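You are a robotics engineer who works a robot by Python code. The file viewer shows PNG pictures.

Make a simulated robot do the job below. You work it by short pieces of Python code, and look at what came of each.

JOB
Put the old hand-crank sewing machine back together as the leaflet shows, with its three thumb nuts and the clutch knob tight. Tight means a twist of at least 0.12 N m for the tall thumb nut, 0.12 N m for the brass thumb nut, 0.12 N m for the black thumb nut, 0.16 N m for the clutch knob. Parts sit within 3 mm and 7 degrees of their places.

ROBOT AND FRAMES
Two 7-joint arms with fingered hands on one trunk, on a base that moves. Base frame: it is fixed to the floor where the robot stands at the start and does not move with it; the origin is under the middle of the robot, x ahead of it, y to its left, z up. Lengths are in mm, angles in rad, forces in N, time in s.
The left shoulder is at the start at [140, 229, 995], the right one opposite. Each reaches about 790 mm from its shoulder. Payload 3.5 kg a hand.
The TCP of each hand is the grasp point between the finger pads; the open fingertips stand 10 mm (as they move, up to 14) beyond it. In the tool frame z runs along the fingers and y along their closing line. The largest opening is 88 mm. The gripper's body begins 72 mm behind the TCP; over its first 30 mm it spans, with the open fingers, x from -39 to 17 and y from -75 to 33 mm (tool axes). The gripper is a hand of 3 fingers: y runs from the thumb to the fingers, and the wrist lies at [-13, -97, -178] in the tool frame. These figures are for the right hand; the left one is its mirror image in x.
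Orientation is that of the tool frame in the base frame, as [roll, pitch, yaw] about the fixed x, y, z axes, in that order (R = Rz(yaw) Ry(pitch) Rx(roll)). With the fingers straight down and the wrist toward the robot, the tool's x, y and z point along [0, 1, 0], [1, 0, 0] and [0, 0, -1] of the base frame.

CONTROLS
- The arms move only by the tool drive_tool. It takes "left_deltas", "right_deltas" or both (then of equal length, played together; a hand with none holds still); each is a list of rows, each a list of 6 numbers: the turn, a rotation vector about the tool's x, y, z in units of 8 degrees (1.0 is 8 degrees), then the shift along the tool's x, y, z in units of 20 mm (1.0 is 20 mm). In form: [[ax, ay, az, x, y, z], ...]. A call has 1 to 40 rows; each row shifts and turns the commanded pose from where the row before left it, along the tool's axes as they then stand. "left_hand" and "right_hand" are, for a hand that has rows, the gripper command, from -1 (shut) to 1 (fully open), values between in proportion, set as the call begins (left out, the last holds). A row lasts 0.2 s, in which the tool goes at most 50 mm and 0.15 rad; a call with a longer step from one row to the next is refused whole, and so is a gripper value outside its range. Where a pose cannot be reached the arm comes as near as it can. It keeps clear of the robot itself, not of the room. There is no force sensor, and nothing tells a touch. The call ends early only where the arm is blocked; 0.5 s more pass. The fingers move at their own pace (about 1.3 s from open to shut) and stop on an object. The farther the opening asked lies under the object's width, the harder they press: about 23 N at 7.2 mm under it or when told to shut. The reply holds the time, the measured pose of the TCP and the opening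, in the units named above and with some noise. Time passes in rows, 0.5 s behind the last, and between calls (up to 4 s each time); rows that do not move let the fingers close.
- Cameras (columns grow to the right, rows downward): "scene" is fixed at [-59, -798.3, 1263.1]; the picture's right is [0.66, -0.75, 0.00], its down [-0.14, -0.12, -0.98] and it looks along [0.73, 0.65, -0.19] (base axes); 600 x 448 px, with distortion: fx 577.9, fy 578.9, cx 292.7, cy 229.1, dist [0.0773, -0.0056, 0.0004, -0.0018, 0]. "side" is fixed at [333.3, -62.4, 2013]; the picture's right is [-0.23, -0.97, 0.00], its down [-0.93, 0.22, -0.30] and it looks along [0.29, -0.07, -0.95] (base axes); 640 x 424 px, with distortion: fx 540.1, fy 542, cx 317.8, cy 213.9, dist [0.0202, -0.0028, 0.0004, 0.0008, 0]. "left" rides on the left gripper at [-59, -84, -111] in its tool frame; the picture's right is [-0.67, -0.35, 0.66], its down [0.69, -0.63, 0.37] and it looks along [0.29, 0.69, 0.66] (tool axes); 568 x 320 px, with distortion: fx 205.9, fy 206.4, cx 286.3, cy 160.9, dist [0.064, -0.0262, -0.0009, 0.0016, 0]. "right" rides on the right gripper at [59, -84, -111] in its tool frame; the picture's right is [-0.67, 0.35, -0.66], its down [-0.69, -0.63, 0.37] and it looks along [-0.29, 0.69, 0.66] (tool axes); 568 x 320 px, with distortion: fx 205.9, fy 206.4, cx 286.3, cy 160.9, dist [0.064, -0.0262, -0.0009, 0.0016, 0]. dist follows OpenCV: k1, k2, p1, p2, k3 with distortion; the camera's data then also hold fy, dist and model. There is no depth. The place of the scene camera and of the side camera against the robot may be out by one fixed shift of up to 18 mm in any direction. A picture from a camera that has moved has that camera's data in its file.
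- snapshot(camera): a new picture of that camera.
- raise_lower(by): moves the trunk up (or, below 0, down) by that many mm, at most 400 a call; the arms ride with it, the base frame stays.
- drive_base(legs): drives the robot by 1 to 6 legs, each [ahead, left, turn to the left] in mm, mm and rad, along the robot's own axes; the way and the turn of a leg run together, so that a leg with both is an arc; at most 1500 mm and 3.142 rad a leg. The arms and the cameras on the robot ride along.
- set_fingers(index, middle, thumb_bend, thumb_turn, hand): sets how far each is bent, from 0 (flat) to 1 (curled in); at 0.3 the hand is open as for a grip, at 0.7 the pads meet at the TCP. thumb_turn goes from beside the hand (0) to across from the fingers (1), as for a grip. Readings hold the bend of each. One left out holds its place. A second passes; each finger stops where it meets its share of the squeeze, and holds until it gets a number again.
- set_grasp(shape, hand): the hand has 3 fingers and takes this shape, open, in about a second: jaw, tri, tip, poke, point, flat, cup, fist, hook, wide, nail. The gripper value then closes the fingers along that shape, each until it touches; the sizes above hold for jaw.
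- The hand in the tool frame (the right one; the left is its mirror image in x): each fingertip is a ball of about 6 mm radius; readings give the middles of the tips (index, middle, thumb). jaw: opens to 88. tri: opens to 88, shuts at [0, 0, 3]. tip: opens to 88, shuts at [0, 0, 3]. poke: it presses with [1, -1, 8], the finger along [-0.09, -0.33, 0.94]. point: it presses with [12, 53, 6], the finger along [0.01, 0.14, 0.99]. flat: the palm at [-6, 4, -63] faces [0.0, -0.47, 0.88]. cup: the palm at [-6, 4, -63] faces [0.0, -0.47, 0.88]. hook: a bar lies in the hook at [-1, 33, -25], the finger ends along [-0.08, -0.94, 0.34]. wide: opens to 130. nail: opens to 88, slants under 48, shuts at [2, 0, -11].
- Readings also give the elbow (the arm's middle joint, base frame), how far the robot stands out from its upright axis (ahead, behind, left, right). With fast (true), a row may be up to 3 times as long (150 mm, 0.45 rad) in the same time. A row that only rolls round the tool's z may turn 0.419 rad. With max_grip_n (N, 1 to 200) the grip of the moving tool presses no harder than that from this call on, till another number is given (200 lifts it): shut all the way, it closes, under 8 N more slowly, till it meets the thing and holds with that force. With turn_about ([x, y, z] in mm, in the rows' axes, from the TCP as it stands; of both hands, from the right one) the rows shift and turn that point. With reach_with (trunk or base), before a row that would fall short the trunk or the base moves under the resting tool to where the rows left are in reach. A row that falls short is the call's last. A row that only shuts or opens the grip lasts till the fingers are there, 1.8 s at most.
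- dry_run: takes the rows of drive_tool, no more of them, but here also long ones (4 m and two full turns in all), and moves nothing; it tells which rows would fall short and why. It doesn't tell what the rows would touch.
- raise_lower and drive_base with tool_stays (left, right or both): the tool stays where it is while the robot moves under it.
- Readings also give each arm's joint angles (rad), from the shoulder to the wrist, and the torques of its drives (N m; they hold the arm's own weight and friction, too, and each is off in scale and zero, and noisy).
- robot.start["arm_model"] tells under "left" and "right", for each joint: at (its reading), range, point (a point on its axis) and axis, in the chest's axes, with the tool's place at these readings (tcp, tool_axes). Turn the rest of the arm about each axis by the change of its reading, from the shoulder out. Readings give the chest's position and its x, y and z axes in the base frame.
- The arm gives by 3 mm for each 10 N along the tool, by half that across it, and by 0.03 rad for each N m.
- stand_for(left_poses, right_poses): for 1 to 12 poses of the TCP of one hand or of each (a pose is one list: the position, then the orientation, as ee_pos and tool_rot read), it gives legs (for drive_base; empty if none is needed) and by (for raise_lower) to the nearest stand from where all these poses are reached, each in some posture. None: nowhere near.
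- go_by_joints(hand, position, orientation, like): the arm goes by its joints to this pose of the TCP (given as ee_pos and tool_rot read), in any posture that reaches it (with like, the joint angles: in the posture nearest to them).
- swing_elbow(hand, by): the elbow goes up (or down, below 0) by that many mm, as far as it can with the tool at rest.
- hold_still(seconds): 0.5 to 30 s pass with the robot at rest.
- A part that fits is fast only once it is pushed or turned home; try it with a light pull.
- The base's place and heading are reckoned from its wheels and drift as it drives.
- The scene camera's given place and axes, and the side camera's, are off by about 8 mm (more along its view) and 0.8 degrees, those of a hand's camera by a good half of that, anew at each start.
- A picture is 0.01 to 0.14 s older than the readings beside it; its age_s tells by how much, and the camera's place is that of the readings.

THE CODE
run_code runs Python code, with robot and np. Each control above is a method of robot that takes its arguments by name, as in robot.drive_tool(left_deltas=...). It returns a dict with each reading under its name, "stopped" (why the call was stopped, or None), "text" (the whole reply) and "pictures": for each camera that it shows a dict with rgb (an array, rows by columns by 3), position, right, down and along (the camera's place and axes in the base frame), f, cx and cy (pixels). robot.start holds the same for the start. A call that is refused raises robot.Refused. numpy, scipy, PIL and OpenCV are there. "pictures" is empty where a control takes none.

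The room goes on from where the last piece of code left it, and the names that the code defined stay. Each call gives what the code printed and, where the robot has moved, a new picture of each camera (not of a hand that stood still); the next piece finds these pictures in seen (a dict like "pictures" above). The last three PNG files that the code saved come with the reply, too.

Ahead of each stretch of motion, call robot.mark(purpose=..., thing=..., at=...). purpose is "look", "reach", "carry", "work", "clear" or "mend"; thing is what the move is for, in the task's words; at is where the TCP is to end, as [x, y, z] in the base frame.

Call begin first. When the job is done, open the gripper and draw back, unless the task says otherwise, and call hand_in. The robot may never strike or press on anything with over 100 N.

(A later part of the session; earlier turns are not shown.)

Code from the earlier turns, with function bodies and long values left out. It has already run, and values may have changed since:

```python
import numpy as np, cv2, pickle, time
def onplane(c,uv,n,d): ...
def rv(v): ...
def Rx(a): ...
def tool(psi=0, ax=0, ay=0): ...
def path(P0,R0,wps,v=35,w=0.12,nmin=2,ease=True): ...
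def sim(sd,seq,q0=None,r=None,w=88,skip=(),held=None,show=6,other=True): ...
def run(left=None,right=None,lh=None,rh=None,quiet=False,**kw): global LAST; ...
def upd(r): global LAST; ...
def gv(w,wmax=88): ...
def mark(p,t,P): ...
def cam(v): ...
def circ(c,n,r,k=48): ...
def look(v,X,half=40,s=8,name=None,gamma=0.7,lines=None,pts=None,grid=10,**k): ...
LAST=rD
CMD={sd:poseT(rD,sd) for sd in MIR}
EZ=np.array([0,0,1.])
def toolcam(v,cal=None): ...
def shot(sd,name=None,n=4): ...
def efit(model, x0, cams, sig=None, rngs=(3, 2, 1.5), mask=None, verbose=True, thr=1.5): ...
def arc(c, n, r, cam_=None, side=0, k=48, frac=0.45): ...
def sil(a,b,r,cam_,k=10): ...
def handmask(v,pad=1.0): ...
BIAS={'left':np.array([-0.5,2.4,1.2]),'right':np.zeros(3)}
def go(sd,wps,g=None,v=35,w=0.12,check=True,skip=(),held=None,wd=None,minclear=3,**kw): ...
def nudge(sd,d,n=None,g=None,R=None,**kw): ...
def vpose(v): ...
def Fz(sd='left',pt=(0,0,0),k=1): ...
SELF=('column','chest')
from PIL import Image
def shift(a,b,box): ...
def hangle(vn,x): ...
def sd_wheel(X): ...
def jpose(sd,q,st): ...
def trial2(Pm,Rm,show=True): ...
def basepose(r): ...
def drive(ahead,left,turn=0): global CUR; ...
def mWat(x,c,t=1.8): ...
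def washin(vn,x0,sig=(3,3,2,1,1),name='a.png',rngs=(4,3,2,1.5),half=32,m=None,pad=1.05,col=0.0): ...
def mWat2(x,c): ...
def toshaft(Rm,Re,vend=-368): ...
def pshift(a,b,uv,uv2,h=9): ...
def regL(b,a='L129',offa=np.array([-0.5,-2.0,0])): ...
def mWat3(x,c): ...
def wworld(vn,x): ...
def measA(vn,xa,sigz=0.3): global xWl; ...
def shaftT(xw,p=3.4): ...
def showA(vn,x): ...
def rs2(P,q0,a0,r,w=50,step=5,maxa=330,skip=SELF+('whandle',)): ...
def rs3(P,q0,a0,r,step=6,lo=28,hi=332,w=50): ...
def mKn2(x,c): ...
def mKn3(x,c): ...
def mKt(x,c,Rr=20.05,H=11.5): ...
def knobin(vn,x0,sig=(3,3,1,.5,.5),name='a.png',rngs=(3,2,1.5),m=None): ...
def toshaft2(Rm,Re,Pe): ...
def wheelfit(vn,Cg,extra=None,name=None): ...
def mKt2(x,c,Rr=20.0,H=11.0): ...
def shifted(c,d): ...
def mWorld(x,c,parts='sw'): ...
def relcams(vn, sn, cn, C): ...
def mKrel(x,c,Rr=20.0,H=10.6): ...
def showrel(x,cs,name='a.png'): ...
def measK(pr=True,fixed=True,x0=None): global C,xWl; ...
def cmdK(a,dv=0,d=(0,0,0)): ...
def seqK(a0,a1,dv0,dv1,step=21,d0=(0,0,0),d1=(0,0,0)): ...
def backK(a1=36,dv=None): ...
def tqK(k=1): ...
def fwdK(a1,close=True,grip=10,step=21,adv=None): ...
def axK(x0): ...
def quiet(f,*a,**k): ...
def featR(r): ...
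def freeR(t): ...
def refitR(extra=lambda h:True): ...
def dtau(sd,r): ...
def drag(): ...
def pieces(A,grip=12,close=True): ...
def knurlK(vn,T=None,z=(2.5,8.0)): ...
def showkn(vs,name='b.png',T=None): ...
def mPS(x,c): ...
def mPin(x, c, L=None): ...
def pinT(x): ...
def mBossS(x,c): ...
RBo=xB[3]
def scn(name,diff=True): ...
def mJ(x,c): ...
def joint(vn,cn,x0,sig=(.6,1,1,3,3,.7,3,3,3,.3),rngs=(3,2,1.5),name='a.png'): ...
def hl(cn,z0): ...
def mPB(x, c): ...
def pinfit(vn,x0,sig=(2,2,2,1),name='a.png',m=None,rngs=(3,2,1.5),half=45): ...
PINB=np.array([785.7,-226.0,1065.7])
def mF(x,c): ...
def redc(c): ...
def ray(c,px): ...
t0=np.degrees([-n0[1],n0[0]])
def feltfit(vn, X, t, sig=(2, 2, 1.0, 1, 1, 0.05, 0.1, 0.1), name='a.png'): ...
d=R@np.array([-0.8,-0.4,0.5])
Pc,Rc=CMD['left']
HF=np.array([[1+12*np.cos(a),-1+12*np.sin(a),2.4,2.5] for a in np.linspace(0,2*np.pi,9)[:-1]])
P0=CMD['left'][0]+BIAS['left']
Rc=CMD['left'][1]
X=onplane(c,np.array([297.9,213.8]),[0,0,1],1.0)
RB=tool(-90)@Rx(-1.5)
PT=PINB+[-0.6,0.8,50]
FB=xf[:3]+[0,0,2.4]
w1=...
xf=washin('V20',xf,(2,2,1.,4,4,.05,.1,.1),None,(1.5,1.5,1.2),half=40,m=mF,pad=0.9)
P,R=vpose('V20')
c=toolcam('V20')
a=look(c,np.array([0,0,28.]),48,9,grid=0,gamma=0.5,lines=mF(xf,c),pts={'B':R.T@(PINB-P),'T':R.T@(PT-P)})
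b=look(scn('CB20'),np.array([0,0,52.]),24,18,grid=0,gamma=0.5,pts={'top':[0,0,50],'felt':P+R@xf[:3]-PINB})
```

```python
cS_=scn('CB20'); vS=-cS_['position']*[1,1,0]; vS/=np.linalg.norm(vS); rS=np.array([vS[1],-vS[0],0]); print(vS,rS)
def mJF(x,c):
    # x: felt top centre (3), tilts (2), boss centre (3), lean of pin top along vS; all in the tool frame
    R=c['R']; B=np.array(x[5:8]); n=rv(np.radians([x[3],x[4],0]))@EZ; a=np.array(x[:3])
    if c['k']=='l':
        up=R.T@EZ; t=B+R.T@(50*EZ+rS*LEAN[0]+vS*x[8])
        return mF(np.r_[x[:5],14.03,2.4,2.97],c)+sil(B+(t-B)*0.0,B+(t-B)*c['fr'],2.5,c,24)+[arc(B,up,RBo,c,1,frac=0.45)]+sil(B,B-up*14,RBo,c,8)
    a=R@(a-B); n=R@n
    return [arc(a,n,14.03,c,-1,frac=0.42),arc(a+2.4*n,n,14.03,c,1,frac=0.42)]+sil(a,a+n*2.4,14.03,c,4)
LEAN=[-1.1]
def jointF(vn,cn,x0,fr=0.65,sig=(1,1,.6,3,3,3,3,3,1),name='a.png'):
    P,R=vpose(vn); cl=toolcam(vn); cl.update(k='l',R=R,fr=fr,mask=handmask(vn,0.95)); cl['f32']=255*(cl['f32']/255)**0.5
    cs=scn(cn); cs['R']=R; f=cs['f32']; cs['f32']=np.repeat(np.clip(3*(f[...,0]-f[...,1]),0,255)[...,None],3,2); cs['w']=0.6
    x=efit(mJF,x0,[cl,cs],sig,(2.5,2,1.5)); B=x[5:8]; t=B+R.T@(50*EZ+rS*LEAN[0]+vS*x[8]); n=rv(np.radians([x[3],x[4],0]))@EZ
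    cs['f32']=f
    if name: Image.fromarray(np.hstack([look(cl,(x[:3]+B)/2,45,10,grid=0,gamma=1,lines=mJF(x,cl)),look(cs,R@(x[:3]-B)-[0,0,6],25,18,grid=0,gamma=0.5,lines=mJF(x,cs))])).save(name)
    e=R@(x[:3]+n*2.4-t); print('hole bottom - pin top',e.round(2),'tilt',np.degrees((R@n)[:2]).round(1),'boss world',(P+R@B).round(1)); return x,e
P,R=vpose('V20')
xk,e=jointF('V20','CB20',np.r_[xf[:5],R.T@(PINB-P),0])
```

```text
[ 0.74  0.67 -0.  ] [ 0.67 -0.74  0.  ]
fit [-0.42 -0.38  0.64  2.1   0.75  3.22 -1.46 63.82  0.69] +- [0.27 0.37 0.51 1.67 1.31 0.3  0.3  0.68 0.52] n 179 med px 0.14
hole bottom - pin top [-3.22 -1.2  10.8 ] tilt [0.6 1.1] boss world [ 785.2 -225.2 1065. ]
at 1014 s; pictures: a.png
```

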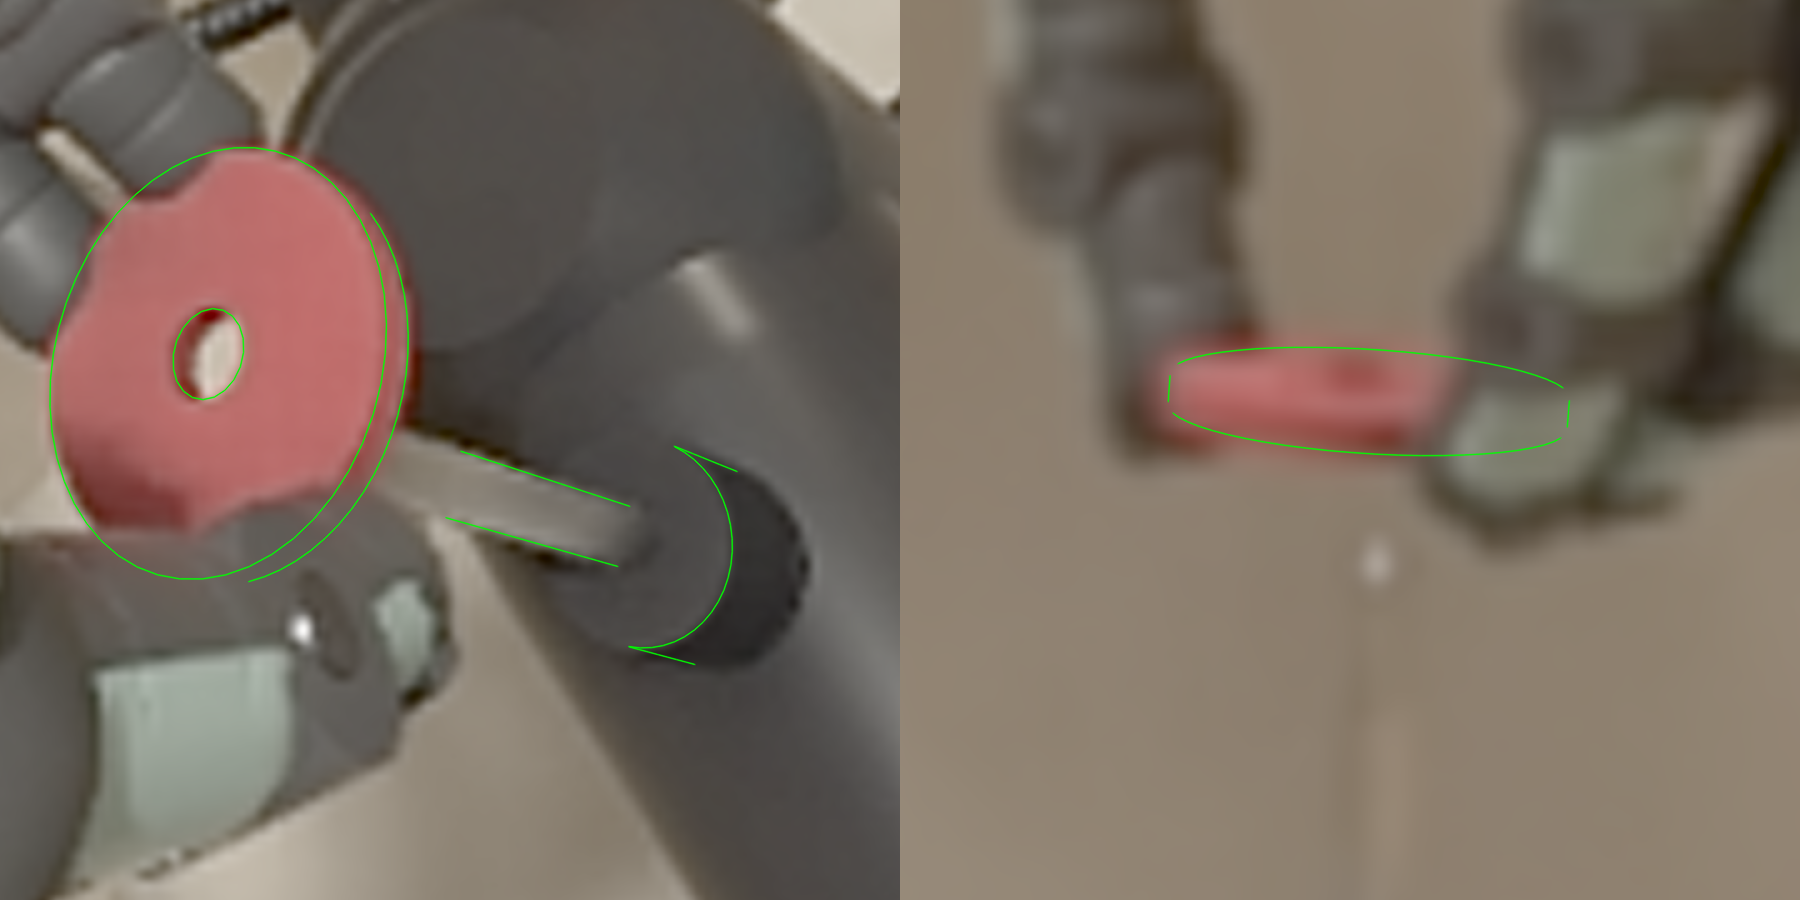

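```python
def mPL(x,c):
    B=np.array(x[:3]); R=c['R']; up=R.T@EZ; t=B+R.T@(x[5]*EZ+rS*x[3]+vS*x[4]); n=(t-B)/np.linalg.norm(t-B)
    return sil(B+n*0.5,t-n*2,2.5,c,30)+[arc(t-0.6*n,n,2.3,c,-1,frac=0.42,k=24),arc(B,up,RBo,c,1,frac=0.45)]+sil(B,B-up*14,RBo,c,8)
for k,l0 in (('U18',0.),('U22',-1.1)):
    P_,R_=vpose(k); cl=toolcam(k); cl.update(R=R_,mask=handmask(k,1.02)); cl['f32']=255*(cl['f32']/255)**0.5
    efit(mPL,np.r_[R_.T@(PINB-P_),l0,0,50],[cl],(2,2,1,.1,2,.2),(2.5,2,1.5))
r=quiet(nudge,'left',[3.4,1.0,-8.6],n=3,g=-1,max_grip_n=4)
shot('left','V21',n=12); shot('scene','CB21',n=16); print(Fz('left'))
P,R=vpose('V21'); x0=xk.copy(); x0[5:8]+=R.T@np.array([-3.4,-1.0,8.6])
xk2,e=jointF('V21','CB21',x0,fr=0.55)
```

```text
fit [ -0.66 -18.5   73.37  -0.02   0.49  49.93] +- [0.32 0.3  0.94 0.1  0.34 0.2 ] n 108 med px 0.20
fit [ -0.71 -12.77  84.54  -1.12   0.99  49.92] +- [0.3  0.31 0.96 0.1  0.3  0.2 ] n 111 med px 0.13
left P [ 787.5 -225.7 1122.6] err [-1.6 -4.   0.9] rot [ 0.5  0.1 -0.1] w 19.3 q [ 1.91  0.76 -0.9   1.49 -1.69  1.65  2.38] elb [ 699.  112. 1172.] stop None
V21 ee-cmd [-1.6 -4.   0.9] cam-cmd [-2.3 -2.4  1.5] rot [ 0.45  0.18 -0.13]
[0.  0.3 0.4]
fit [-0.49 -0.69  0.53  1.77  1.56 -1.41  0.11 56.63  0.72] +- [0.27 0.37 0.51 1.6  1.34 0.28 0.31 0.68 0.52] n 179 med px 0.14
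hole bottom - pin top [1.38 0.55 3.66] tilt [1.4 0.7] boss world [ 785.6 -226.1 1066.3]
at 1014 s; pictures: scene, left, side, a.png
```

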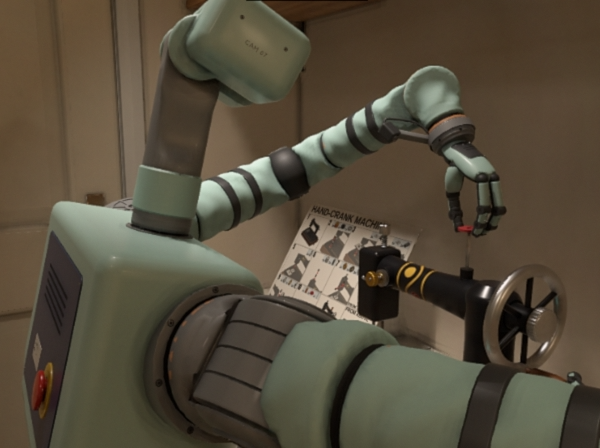

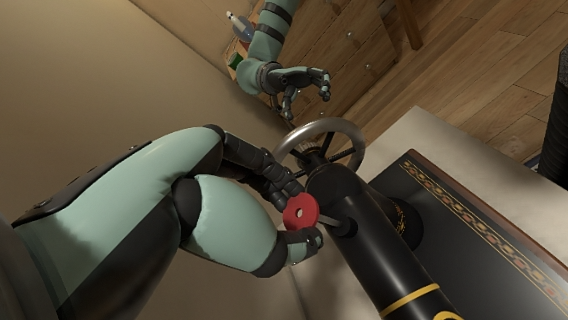

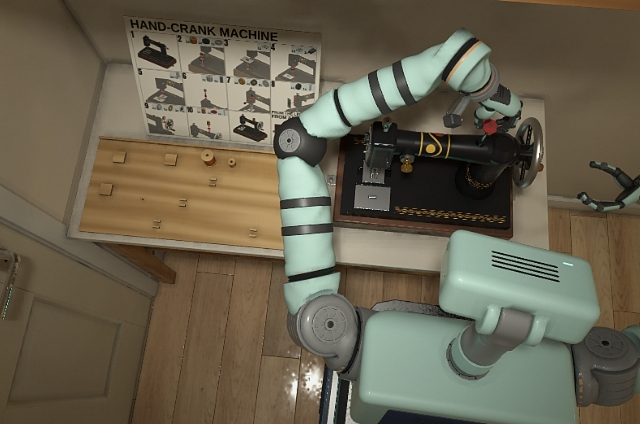

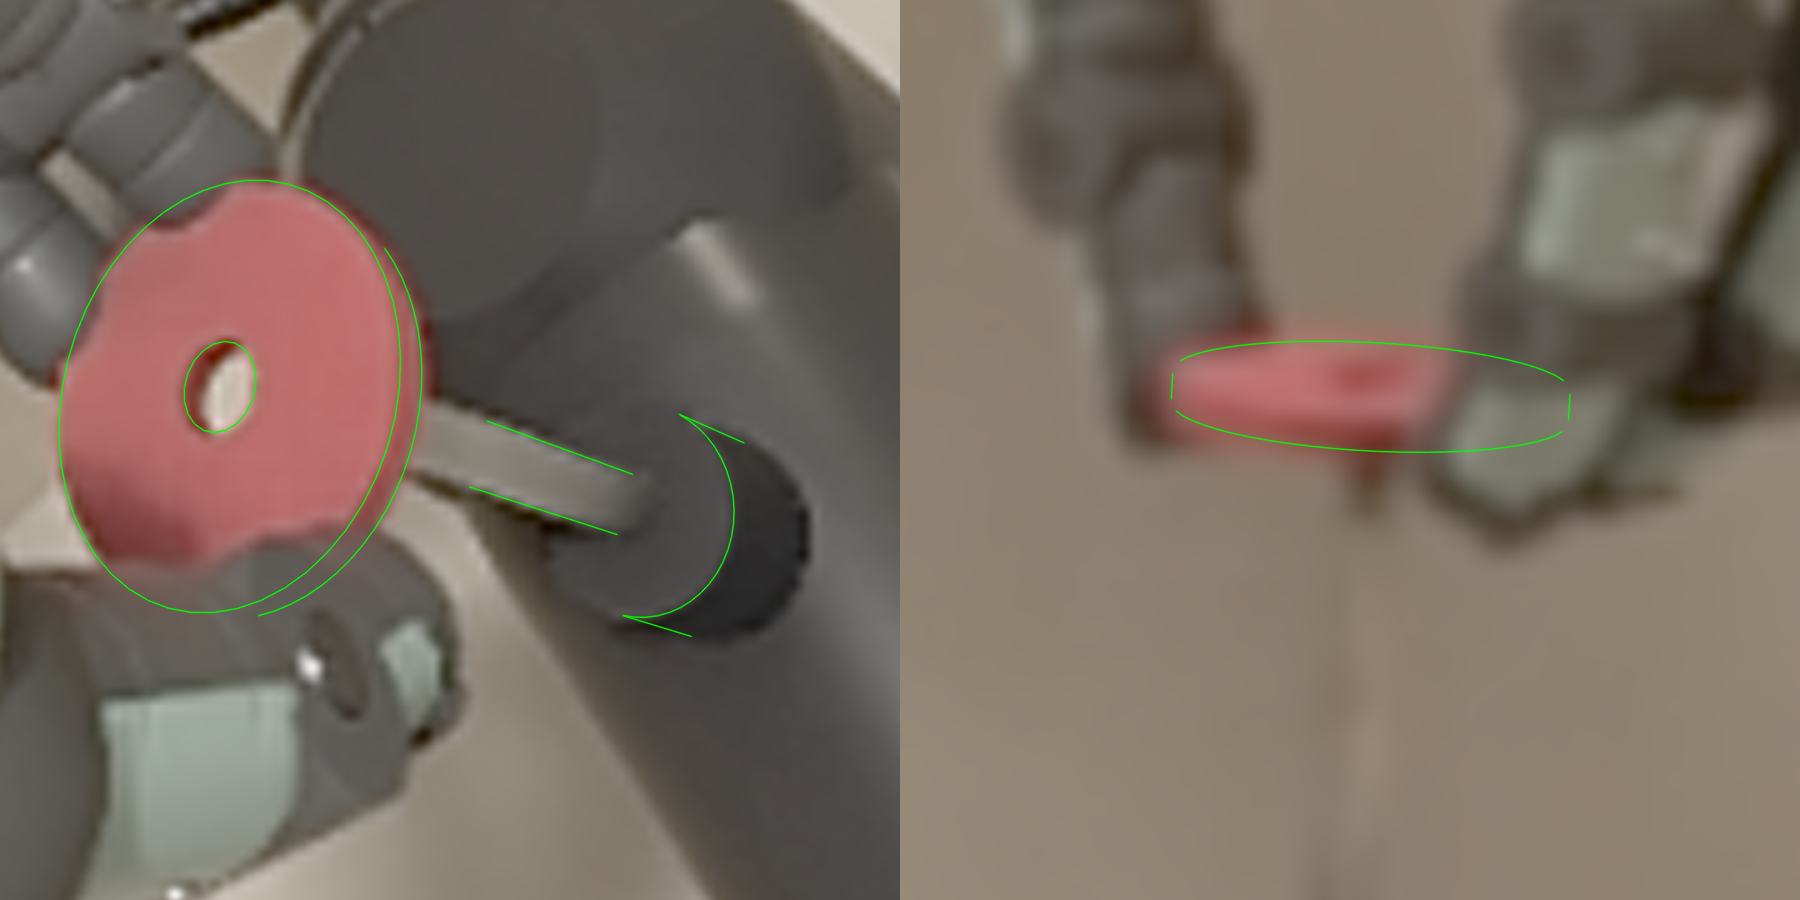

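```python
r=quiet(nudge,'left',[-1.0,-0.6,-2.7],n=2,g=-1,max_grip_n=4)
shot('left','V22',n=12); shot('scene','CB22',n=16); print(Fz('left'))
P,R=vpose('V22'); x0=xk2.copy(); x0[5:8]+=R.T@np.array([1.0,0.6,2.7]); x0[8]=0.85
xk3,e=jointF('V22','CB22',x0,fr=0.55,sig=(1,1,.6,3,3,3,3,3,.3))
```

```text
left P [ 784.5 -226.9 1118.5] err [-3.6 -4.6 -0.5] rot [ 0.5  0.1 -0.1] w 19.3 q [ 1.9   0.76 -0.9   1.5  -1.69  1.64  2.4 ] elb [ 698.  115. 1167.] stop None
V22 ee-cmd [-3.6 -4.6 -0.5] cam-cmd [-2.  -2.8 -0.7] rot [ 0.49  0.21 -0.1 ]
[0.2 0.8 0.5]
fit [-0.53 -0.75  0.43  1.48  2.01 -0.31 -0.5  53.3   0.92] +- [0.27 0.38 0.51 1.6  1.31 0.25 0.3  0.66 0.26] n 184 med px 0.13
hole bottom - pin top [ 0.12 -0.23  0.46] tilt [1.8 0.5] boss world [ 784.8 -226.4 1065.1]
at 1015 s; pictures: scene, left, side, a.png
```

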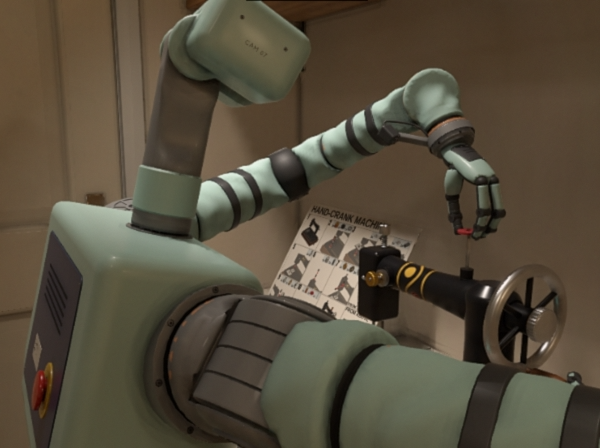

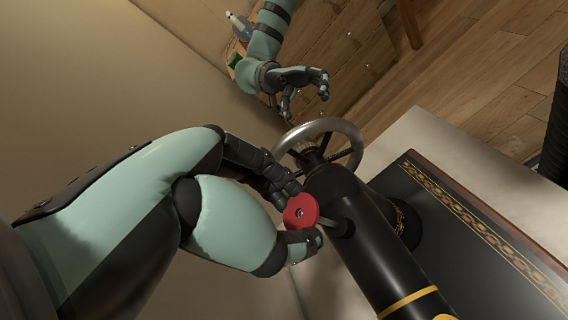

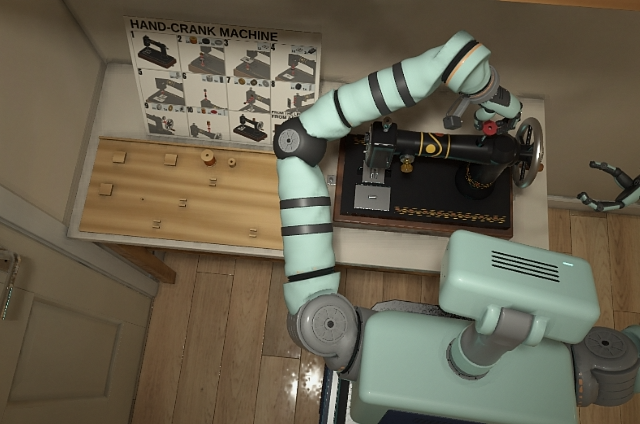

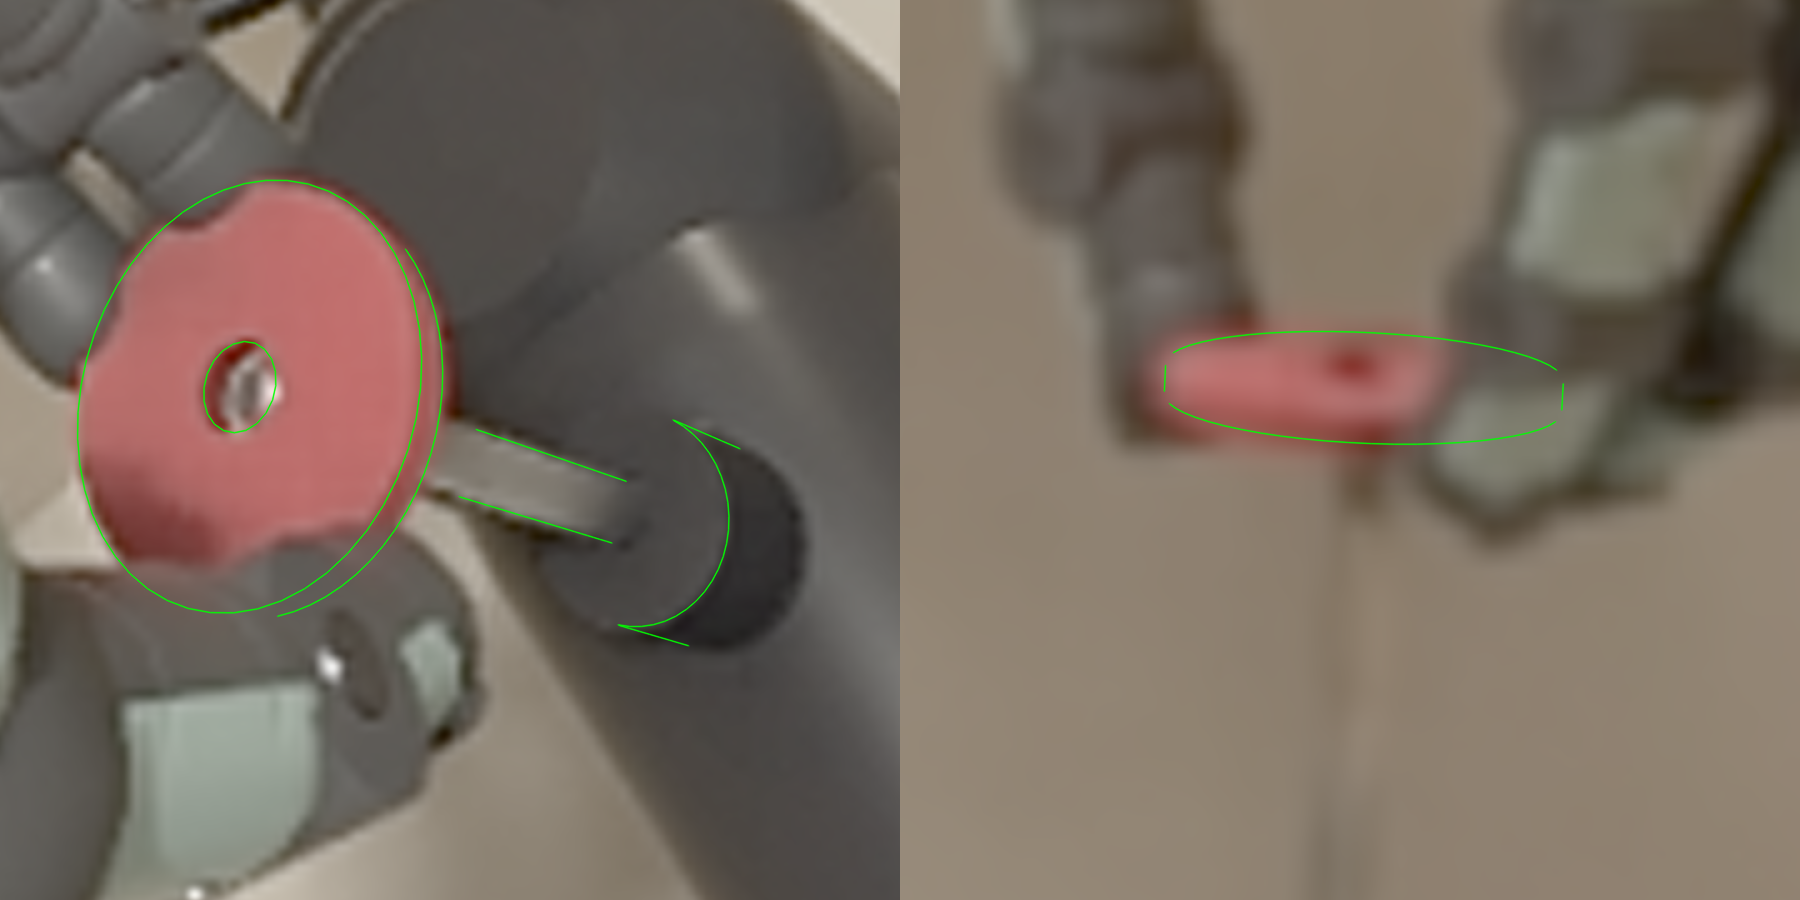

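```python
Pc,Rc=CMD['left']
r=quiet(run,left=[(Pc+[0,0.2,d],Rc) for d in (-1.5,-3.2,-5,-7)],lh=-1,max_grip_n=4)
shot('left','V23',n=12); shot('scene','CB23',n=16); print(Fz('left'),LAST['left_fingertips'])
P,R=vpose('V23'); x0=xk3.copy(); x0[5:8]+=R.T@np.array([0,0,7.]); x0[8]=0.85
xk4,e=jointF('V23','CB23',x0,fr=0.4,sig=(1,1,.6,3,3,3,3,3,.3))
```

```text
left P [ 786.9 -225.8 1111.8] err [-1.2 -3.7 -0.2] rot [ 0.5  0.1 -0.1] w 19.1 q [ 1.89  0.76 -0.9   1.52 -1.7   1.63  2.4 ] elb [ 700.  118. 1165.] stop None
V23 ee-cmd [-1.2 -3.7 -0.2] cam-cmd [-1.6 -2.2 -0.2] rot [ 0.44  0.04 -0.16]
[-0.1 -0.5  0.1] [[-5.9, 15.9, 3.6], [9.4, 14.5, 3.1], [0.0, -18.0, 2.9]]
fit [-0.53 -0.68  0.18  1.12  1.43 -0.71 -0.34 46.29  0.83] +- [0.27 0.37 0.51 1.5  1.3  0.27 0.31 0.67 0.28] n 188 med px 0.13
hole bottom - pin top [ 0.4  -0.19 -6.3 ] tilt [1.4 0.1] boss world [ 786.  -225.5 1065.5]
at 1016 s; pictures: scene, left, side, a.png
```

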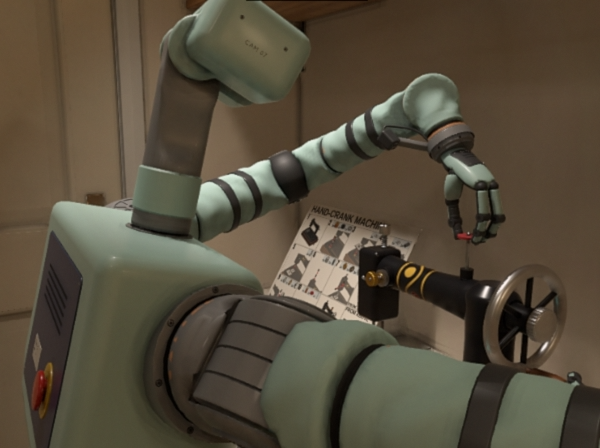

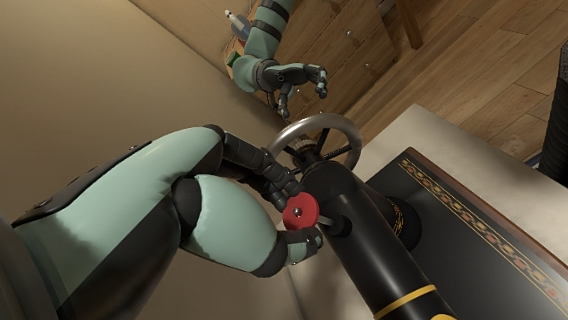

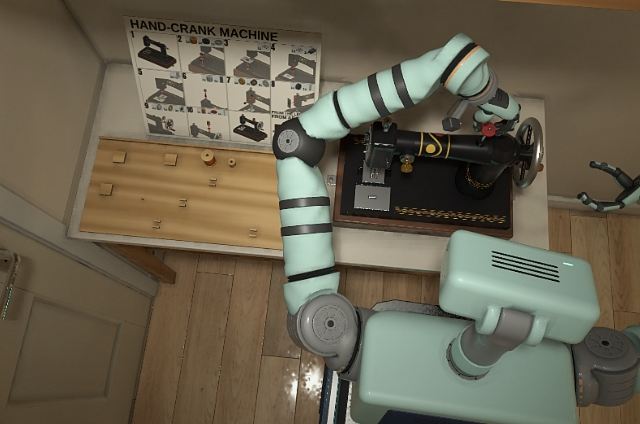

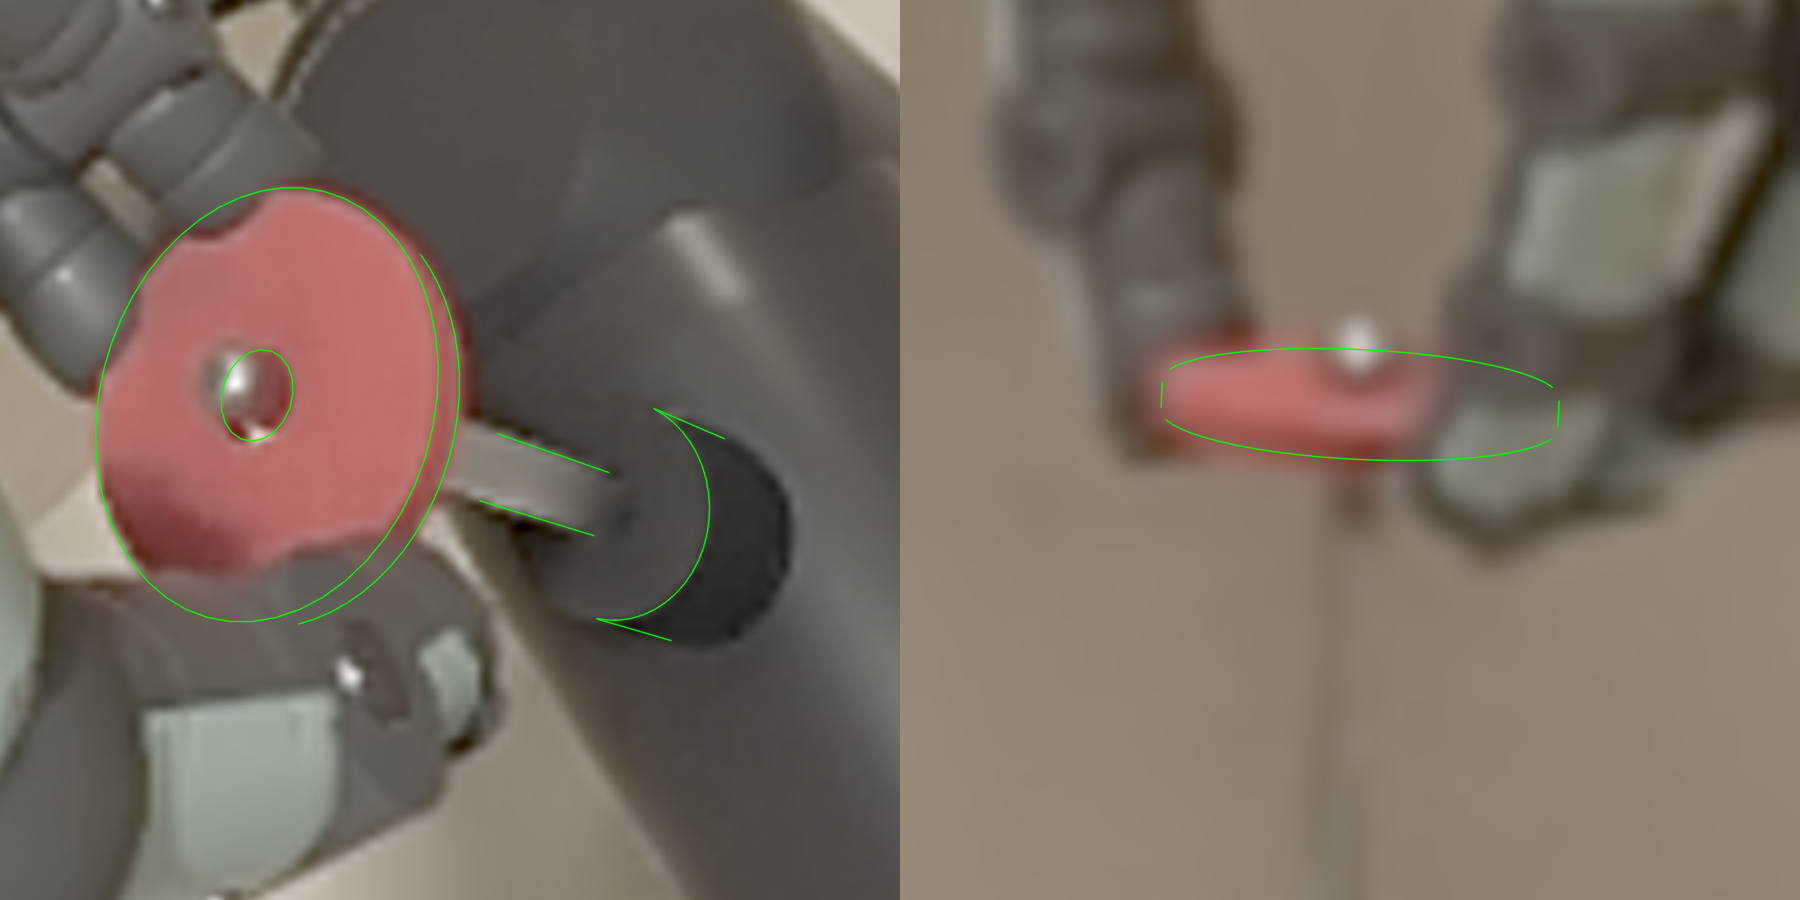

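```python
Pc,Rc=CMD['left']; d=np.array([-0.3,-1.2,-42.0])
s_=path(Pc,Rc,[(Pc+d,Rc)],v=7)
q,wo,Q=sim('left',[(P+BIAS['left'],R) for P,R in s_],w=36,skip=tuple(SELF)+('spin',),show=5)
r=quiet(run,left=s_,lh=-1,max_grip_n=4)
shot('left','V24',n=12); shot('scene','CB24',n=16); print(Fz('left'),LAST['left_fingertips'],hl('CB24',49))
a=look(toolcam('V24'),np.array([0,0,-8.]),48,9,grid=0,gamma=0.5)
b=look(scn('CB24'),np.array([0,0,12.]),27,16,grid=0,gamma=0.5,pts={'B':[0,0,0]})
Image.fromarray(np.hstack([a,b])).save('a.png')
```

```text
left 8 rows ikerr 0.1 q [ 1.79  0.76 -0.92  1.58 -1.73  1.55  2.43] elbow [ 702.  122. 1136.] | tips/boss 2@7, tips/pillar 3@7, fingers/boss 5@7, tips/marm 8@7, fingers/pillar 8@7
left P [ 787.3 -228.  1070.1] err [-0.5 -4.7  0.1] rot [ 0.5  0.1 -0.1] w 19.0 q [ 1.8   0.76 -0.92  1.59 -1.72  1.55  2.44] elb [ 702.  122. 1138.] stop None
V24 ee-cmd [-0.5 -4.7  0.1] cam-cmd [-1.  -2.4  0.1] rot [ 0.38  0.13 -0.23]
[-0.6  0.   0.1] [[-5.9, 15.9, 3.6], [9.4, 14.5, 3.1], [0.0, -18.0, 2.9]] (np.float64(44.88), np.float64(5.87), 49)
at 1018 s; pictures: scene, left, side, a.png
```

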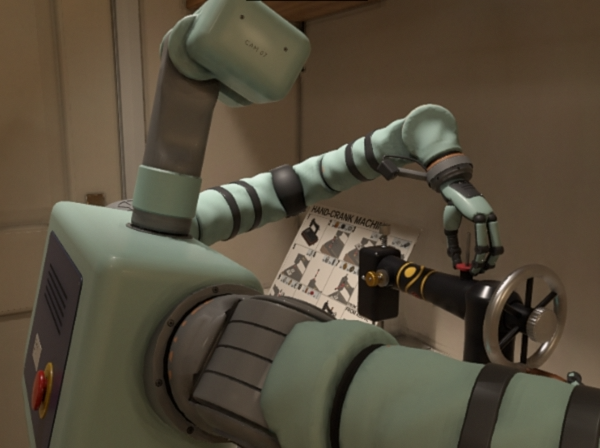

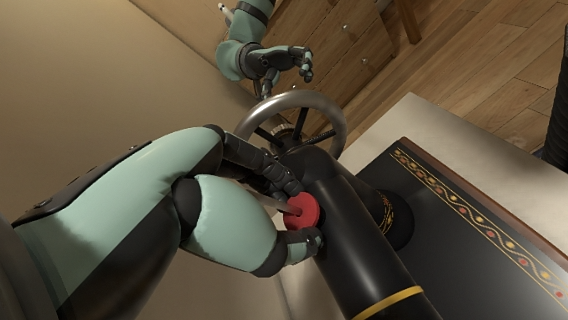

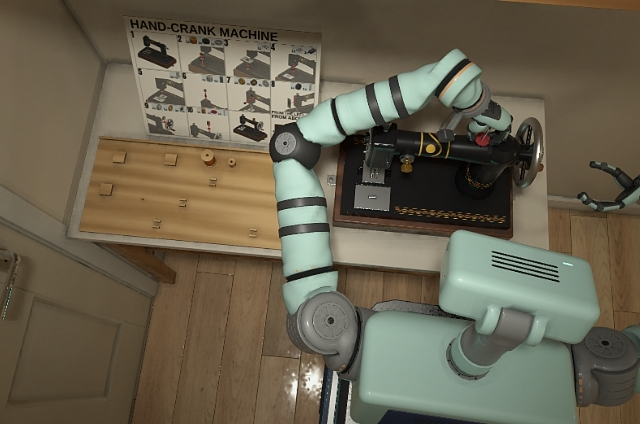

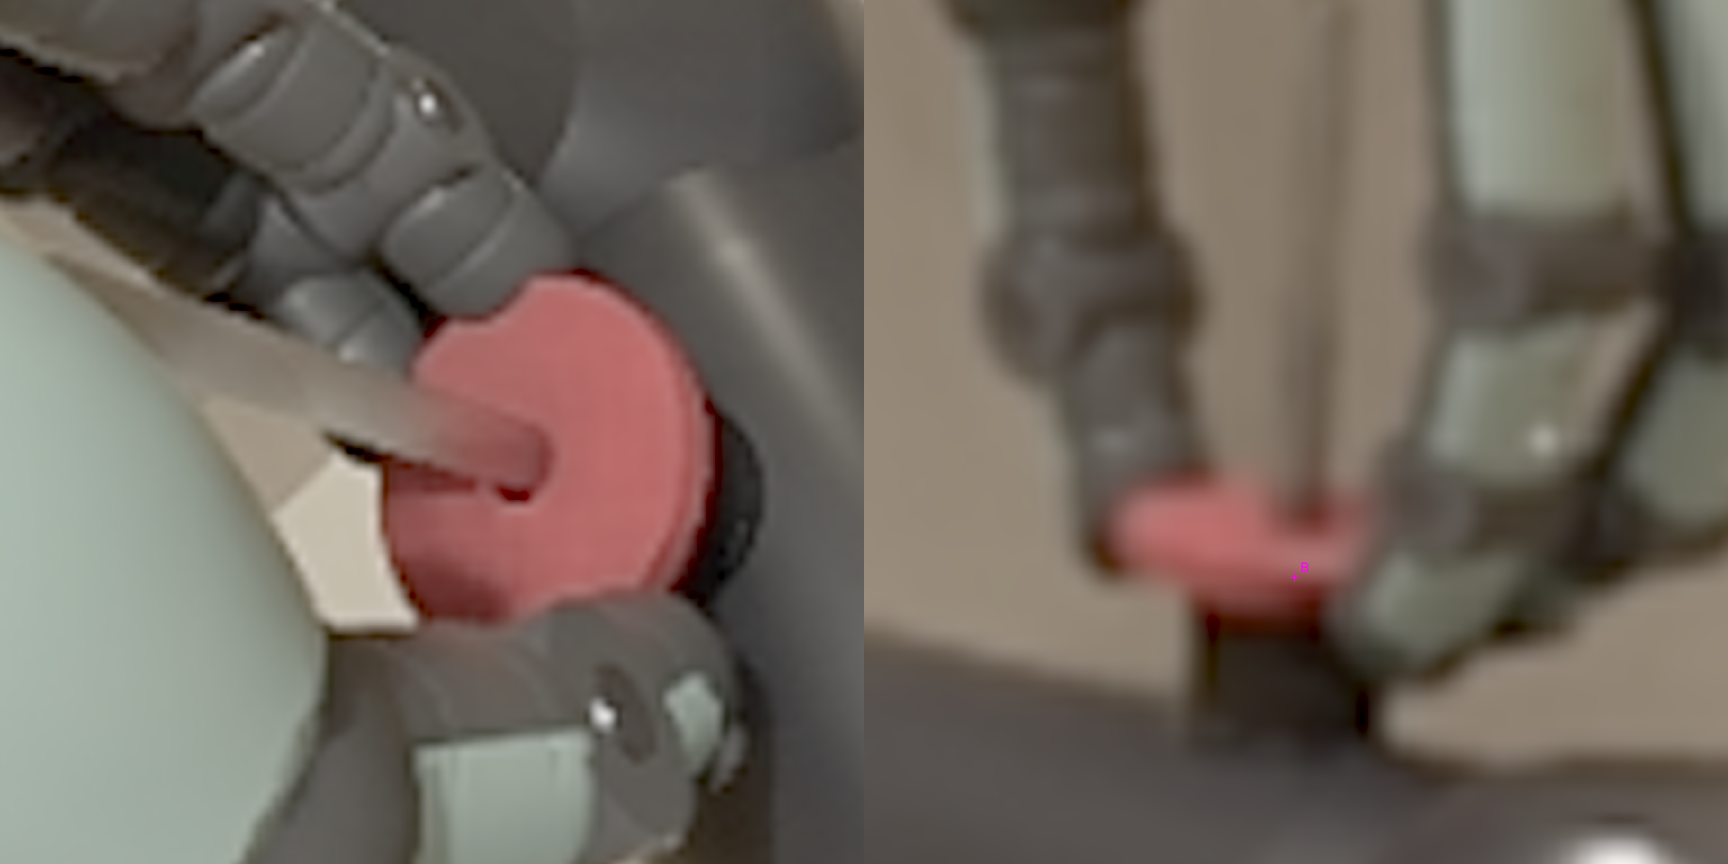

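```python
def mSpW(x,c):
    u,v,zt,Rf,Rt,tf,rh=x; a=np.array([u,v,zt]); b=np.array([u,v,788.]); n=EZ
    return [circ(a,n,Rf,48),circ(a,n,rh,16),arc(a-n*tf,n,Rf,c,1,frac=0.4),arc(b,n,Rf,c,1,frac=0.4)]+sil(a-n*(tf+5),b+n*(tf+1),Rt,c,14)
cs=[]
for k in ('V7','V10','V14','U1','U5'):
    c=cam(k); c['mask']=handmask(k,1.05); cs.append(c)
xs_=efit(mSpW,[808.3,353.4,826,15,13.5,3,3.2],cs,(3,3,1.5,.5,1,1,.7),(4,3,2,1.5))
Image.fromarray(np.hstack([look(c,np.array([xs_[0],xs_[1],808]),40,6,grid=0,lines=mSpW(xs_,c)) for c in cs[:4]])).save('a.png')
Image.fromarray(np.hstack([look(c,np.array([xs_[0],xs_[1],808]),40,6,grid=0) for c in cs[:4]])).save('b.png')
```

```text
fit [808.65 352.77 825.43  15.06  13.71   0.06   3.19] +- [0.11 0.08 0.1  0.08 0.11 0.16 0.13] n 570 med px 0.24
at 1018 s; pictures: a.png, b.png
```

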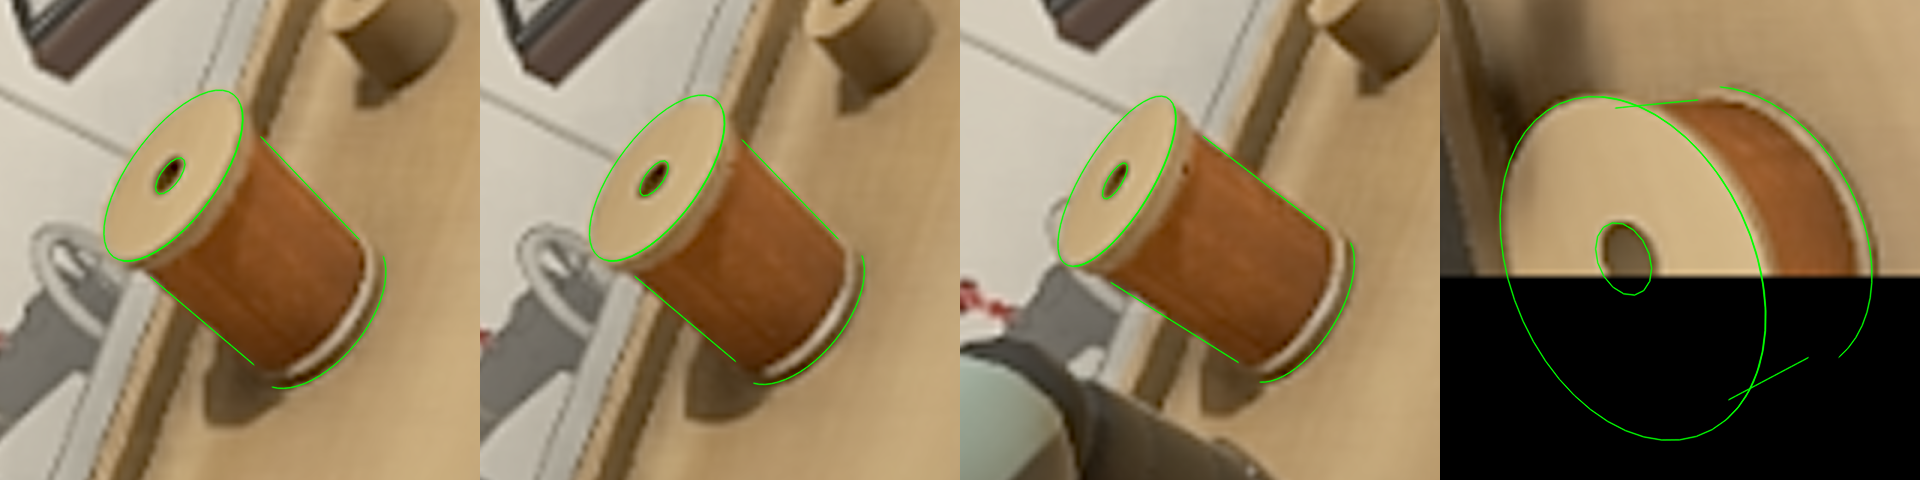

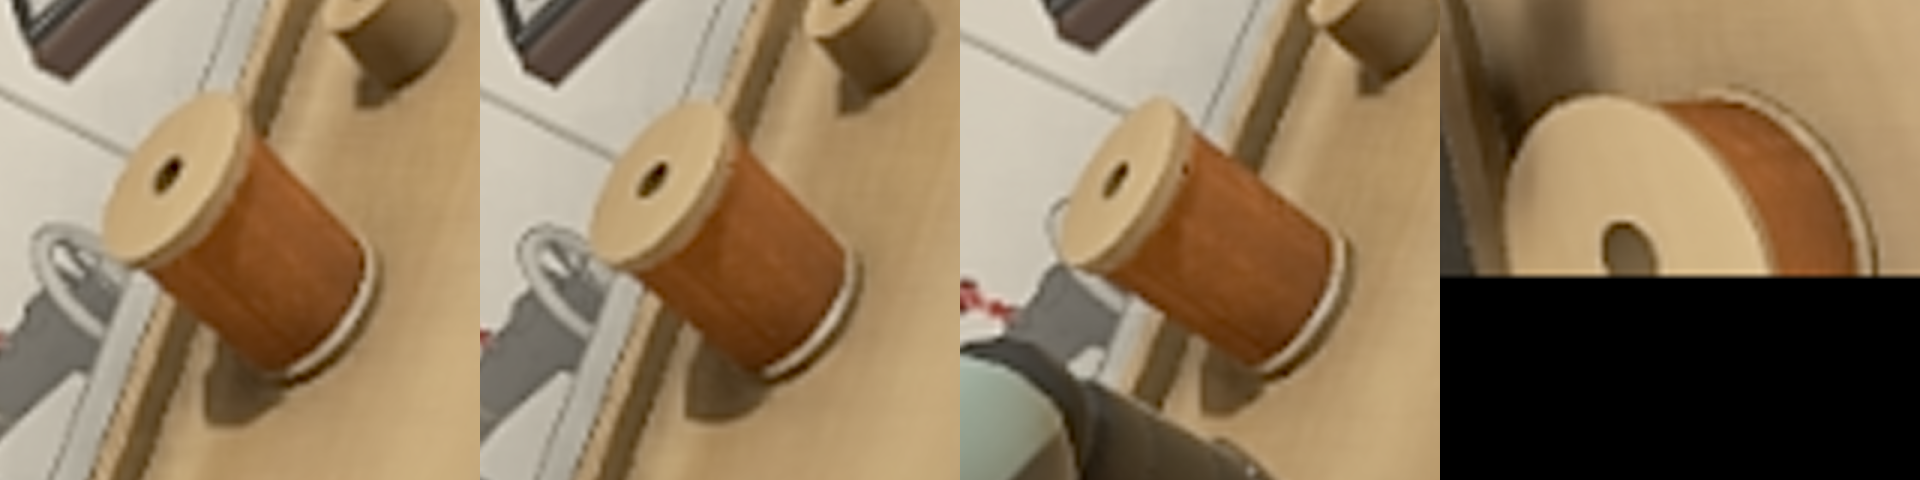

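```python
r=quiet(nudge,'left',[0,0.4,-2.6],n=2,g=-1,max_grip_n=4); print(Fz('left'))
mark('clear','red felt',PINB+[0,5,80])
Pc,Rc=CMD['left']
r=quiet(run,left=[(Pc+[0,0,h],Rc) for h in (0,0,0.5,6,22,44,64)]+[(Pc+[0,4,78],Rc)],lh=gv(44),max_grip_n=30)
shot('left','V25',n=12); shot('scene','CB25',n=16); print(Fz('left'),hl('CB25',49))
P,R=vpose('V25')
a=look(toolcam('V25'),R.T@(PINB+[0,0,15]-P),36,12,grid=0,gamma=0.5)
b=look(scn('CB25'),np.array([0,0,20.]),27,16,grid=0,gamma=0.5,lines=[circ([0,0,2.4],EZ,14)])
Image.fromarray(np.hstack([a,b])).save('a.png')
```

```text
left P [ 787.4 -226.1 1068. ] err [-0.4 -3.2  0.6] rot [ 0.4  0.1 -0.1] w 18.3 q [ 1.79  0.76 -0.92  1.6  -1.73  1.55  2.44] elb [ 702.  127. 1137.] stop None
[ 0.1 -0.9  2.3]
left P [ 785.1 -223.1 1144.7] err [-2.7 -4.2 -0.7] rot [ 0.5  0.1 -0.1] w 43.0 q [ 1.96  0.76 -0.9   1.44 -1.67  1.69  2.36] elb [ 694.  111. 1186.] stop None
V25 ee-cmd [-2.7 -4.2 -0.7] cam-cmd [-3.  -3.1 -0.2] rot [ 0.35  0.17 -0.11]
[-0.1  0.2  0.7] (np.float64(49.4), np.float64(-0.92), 159)
at 1022 s; pictures: scene, left, side, a.png
```

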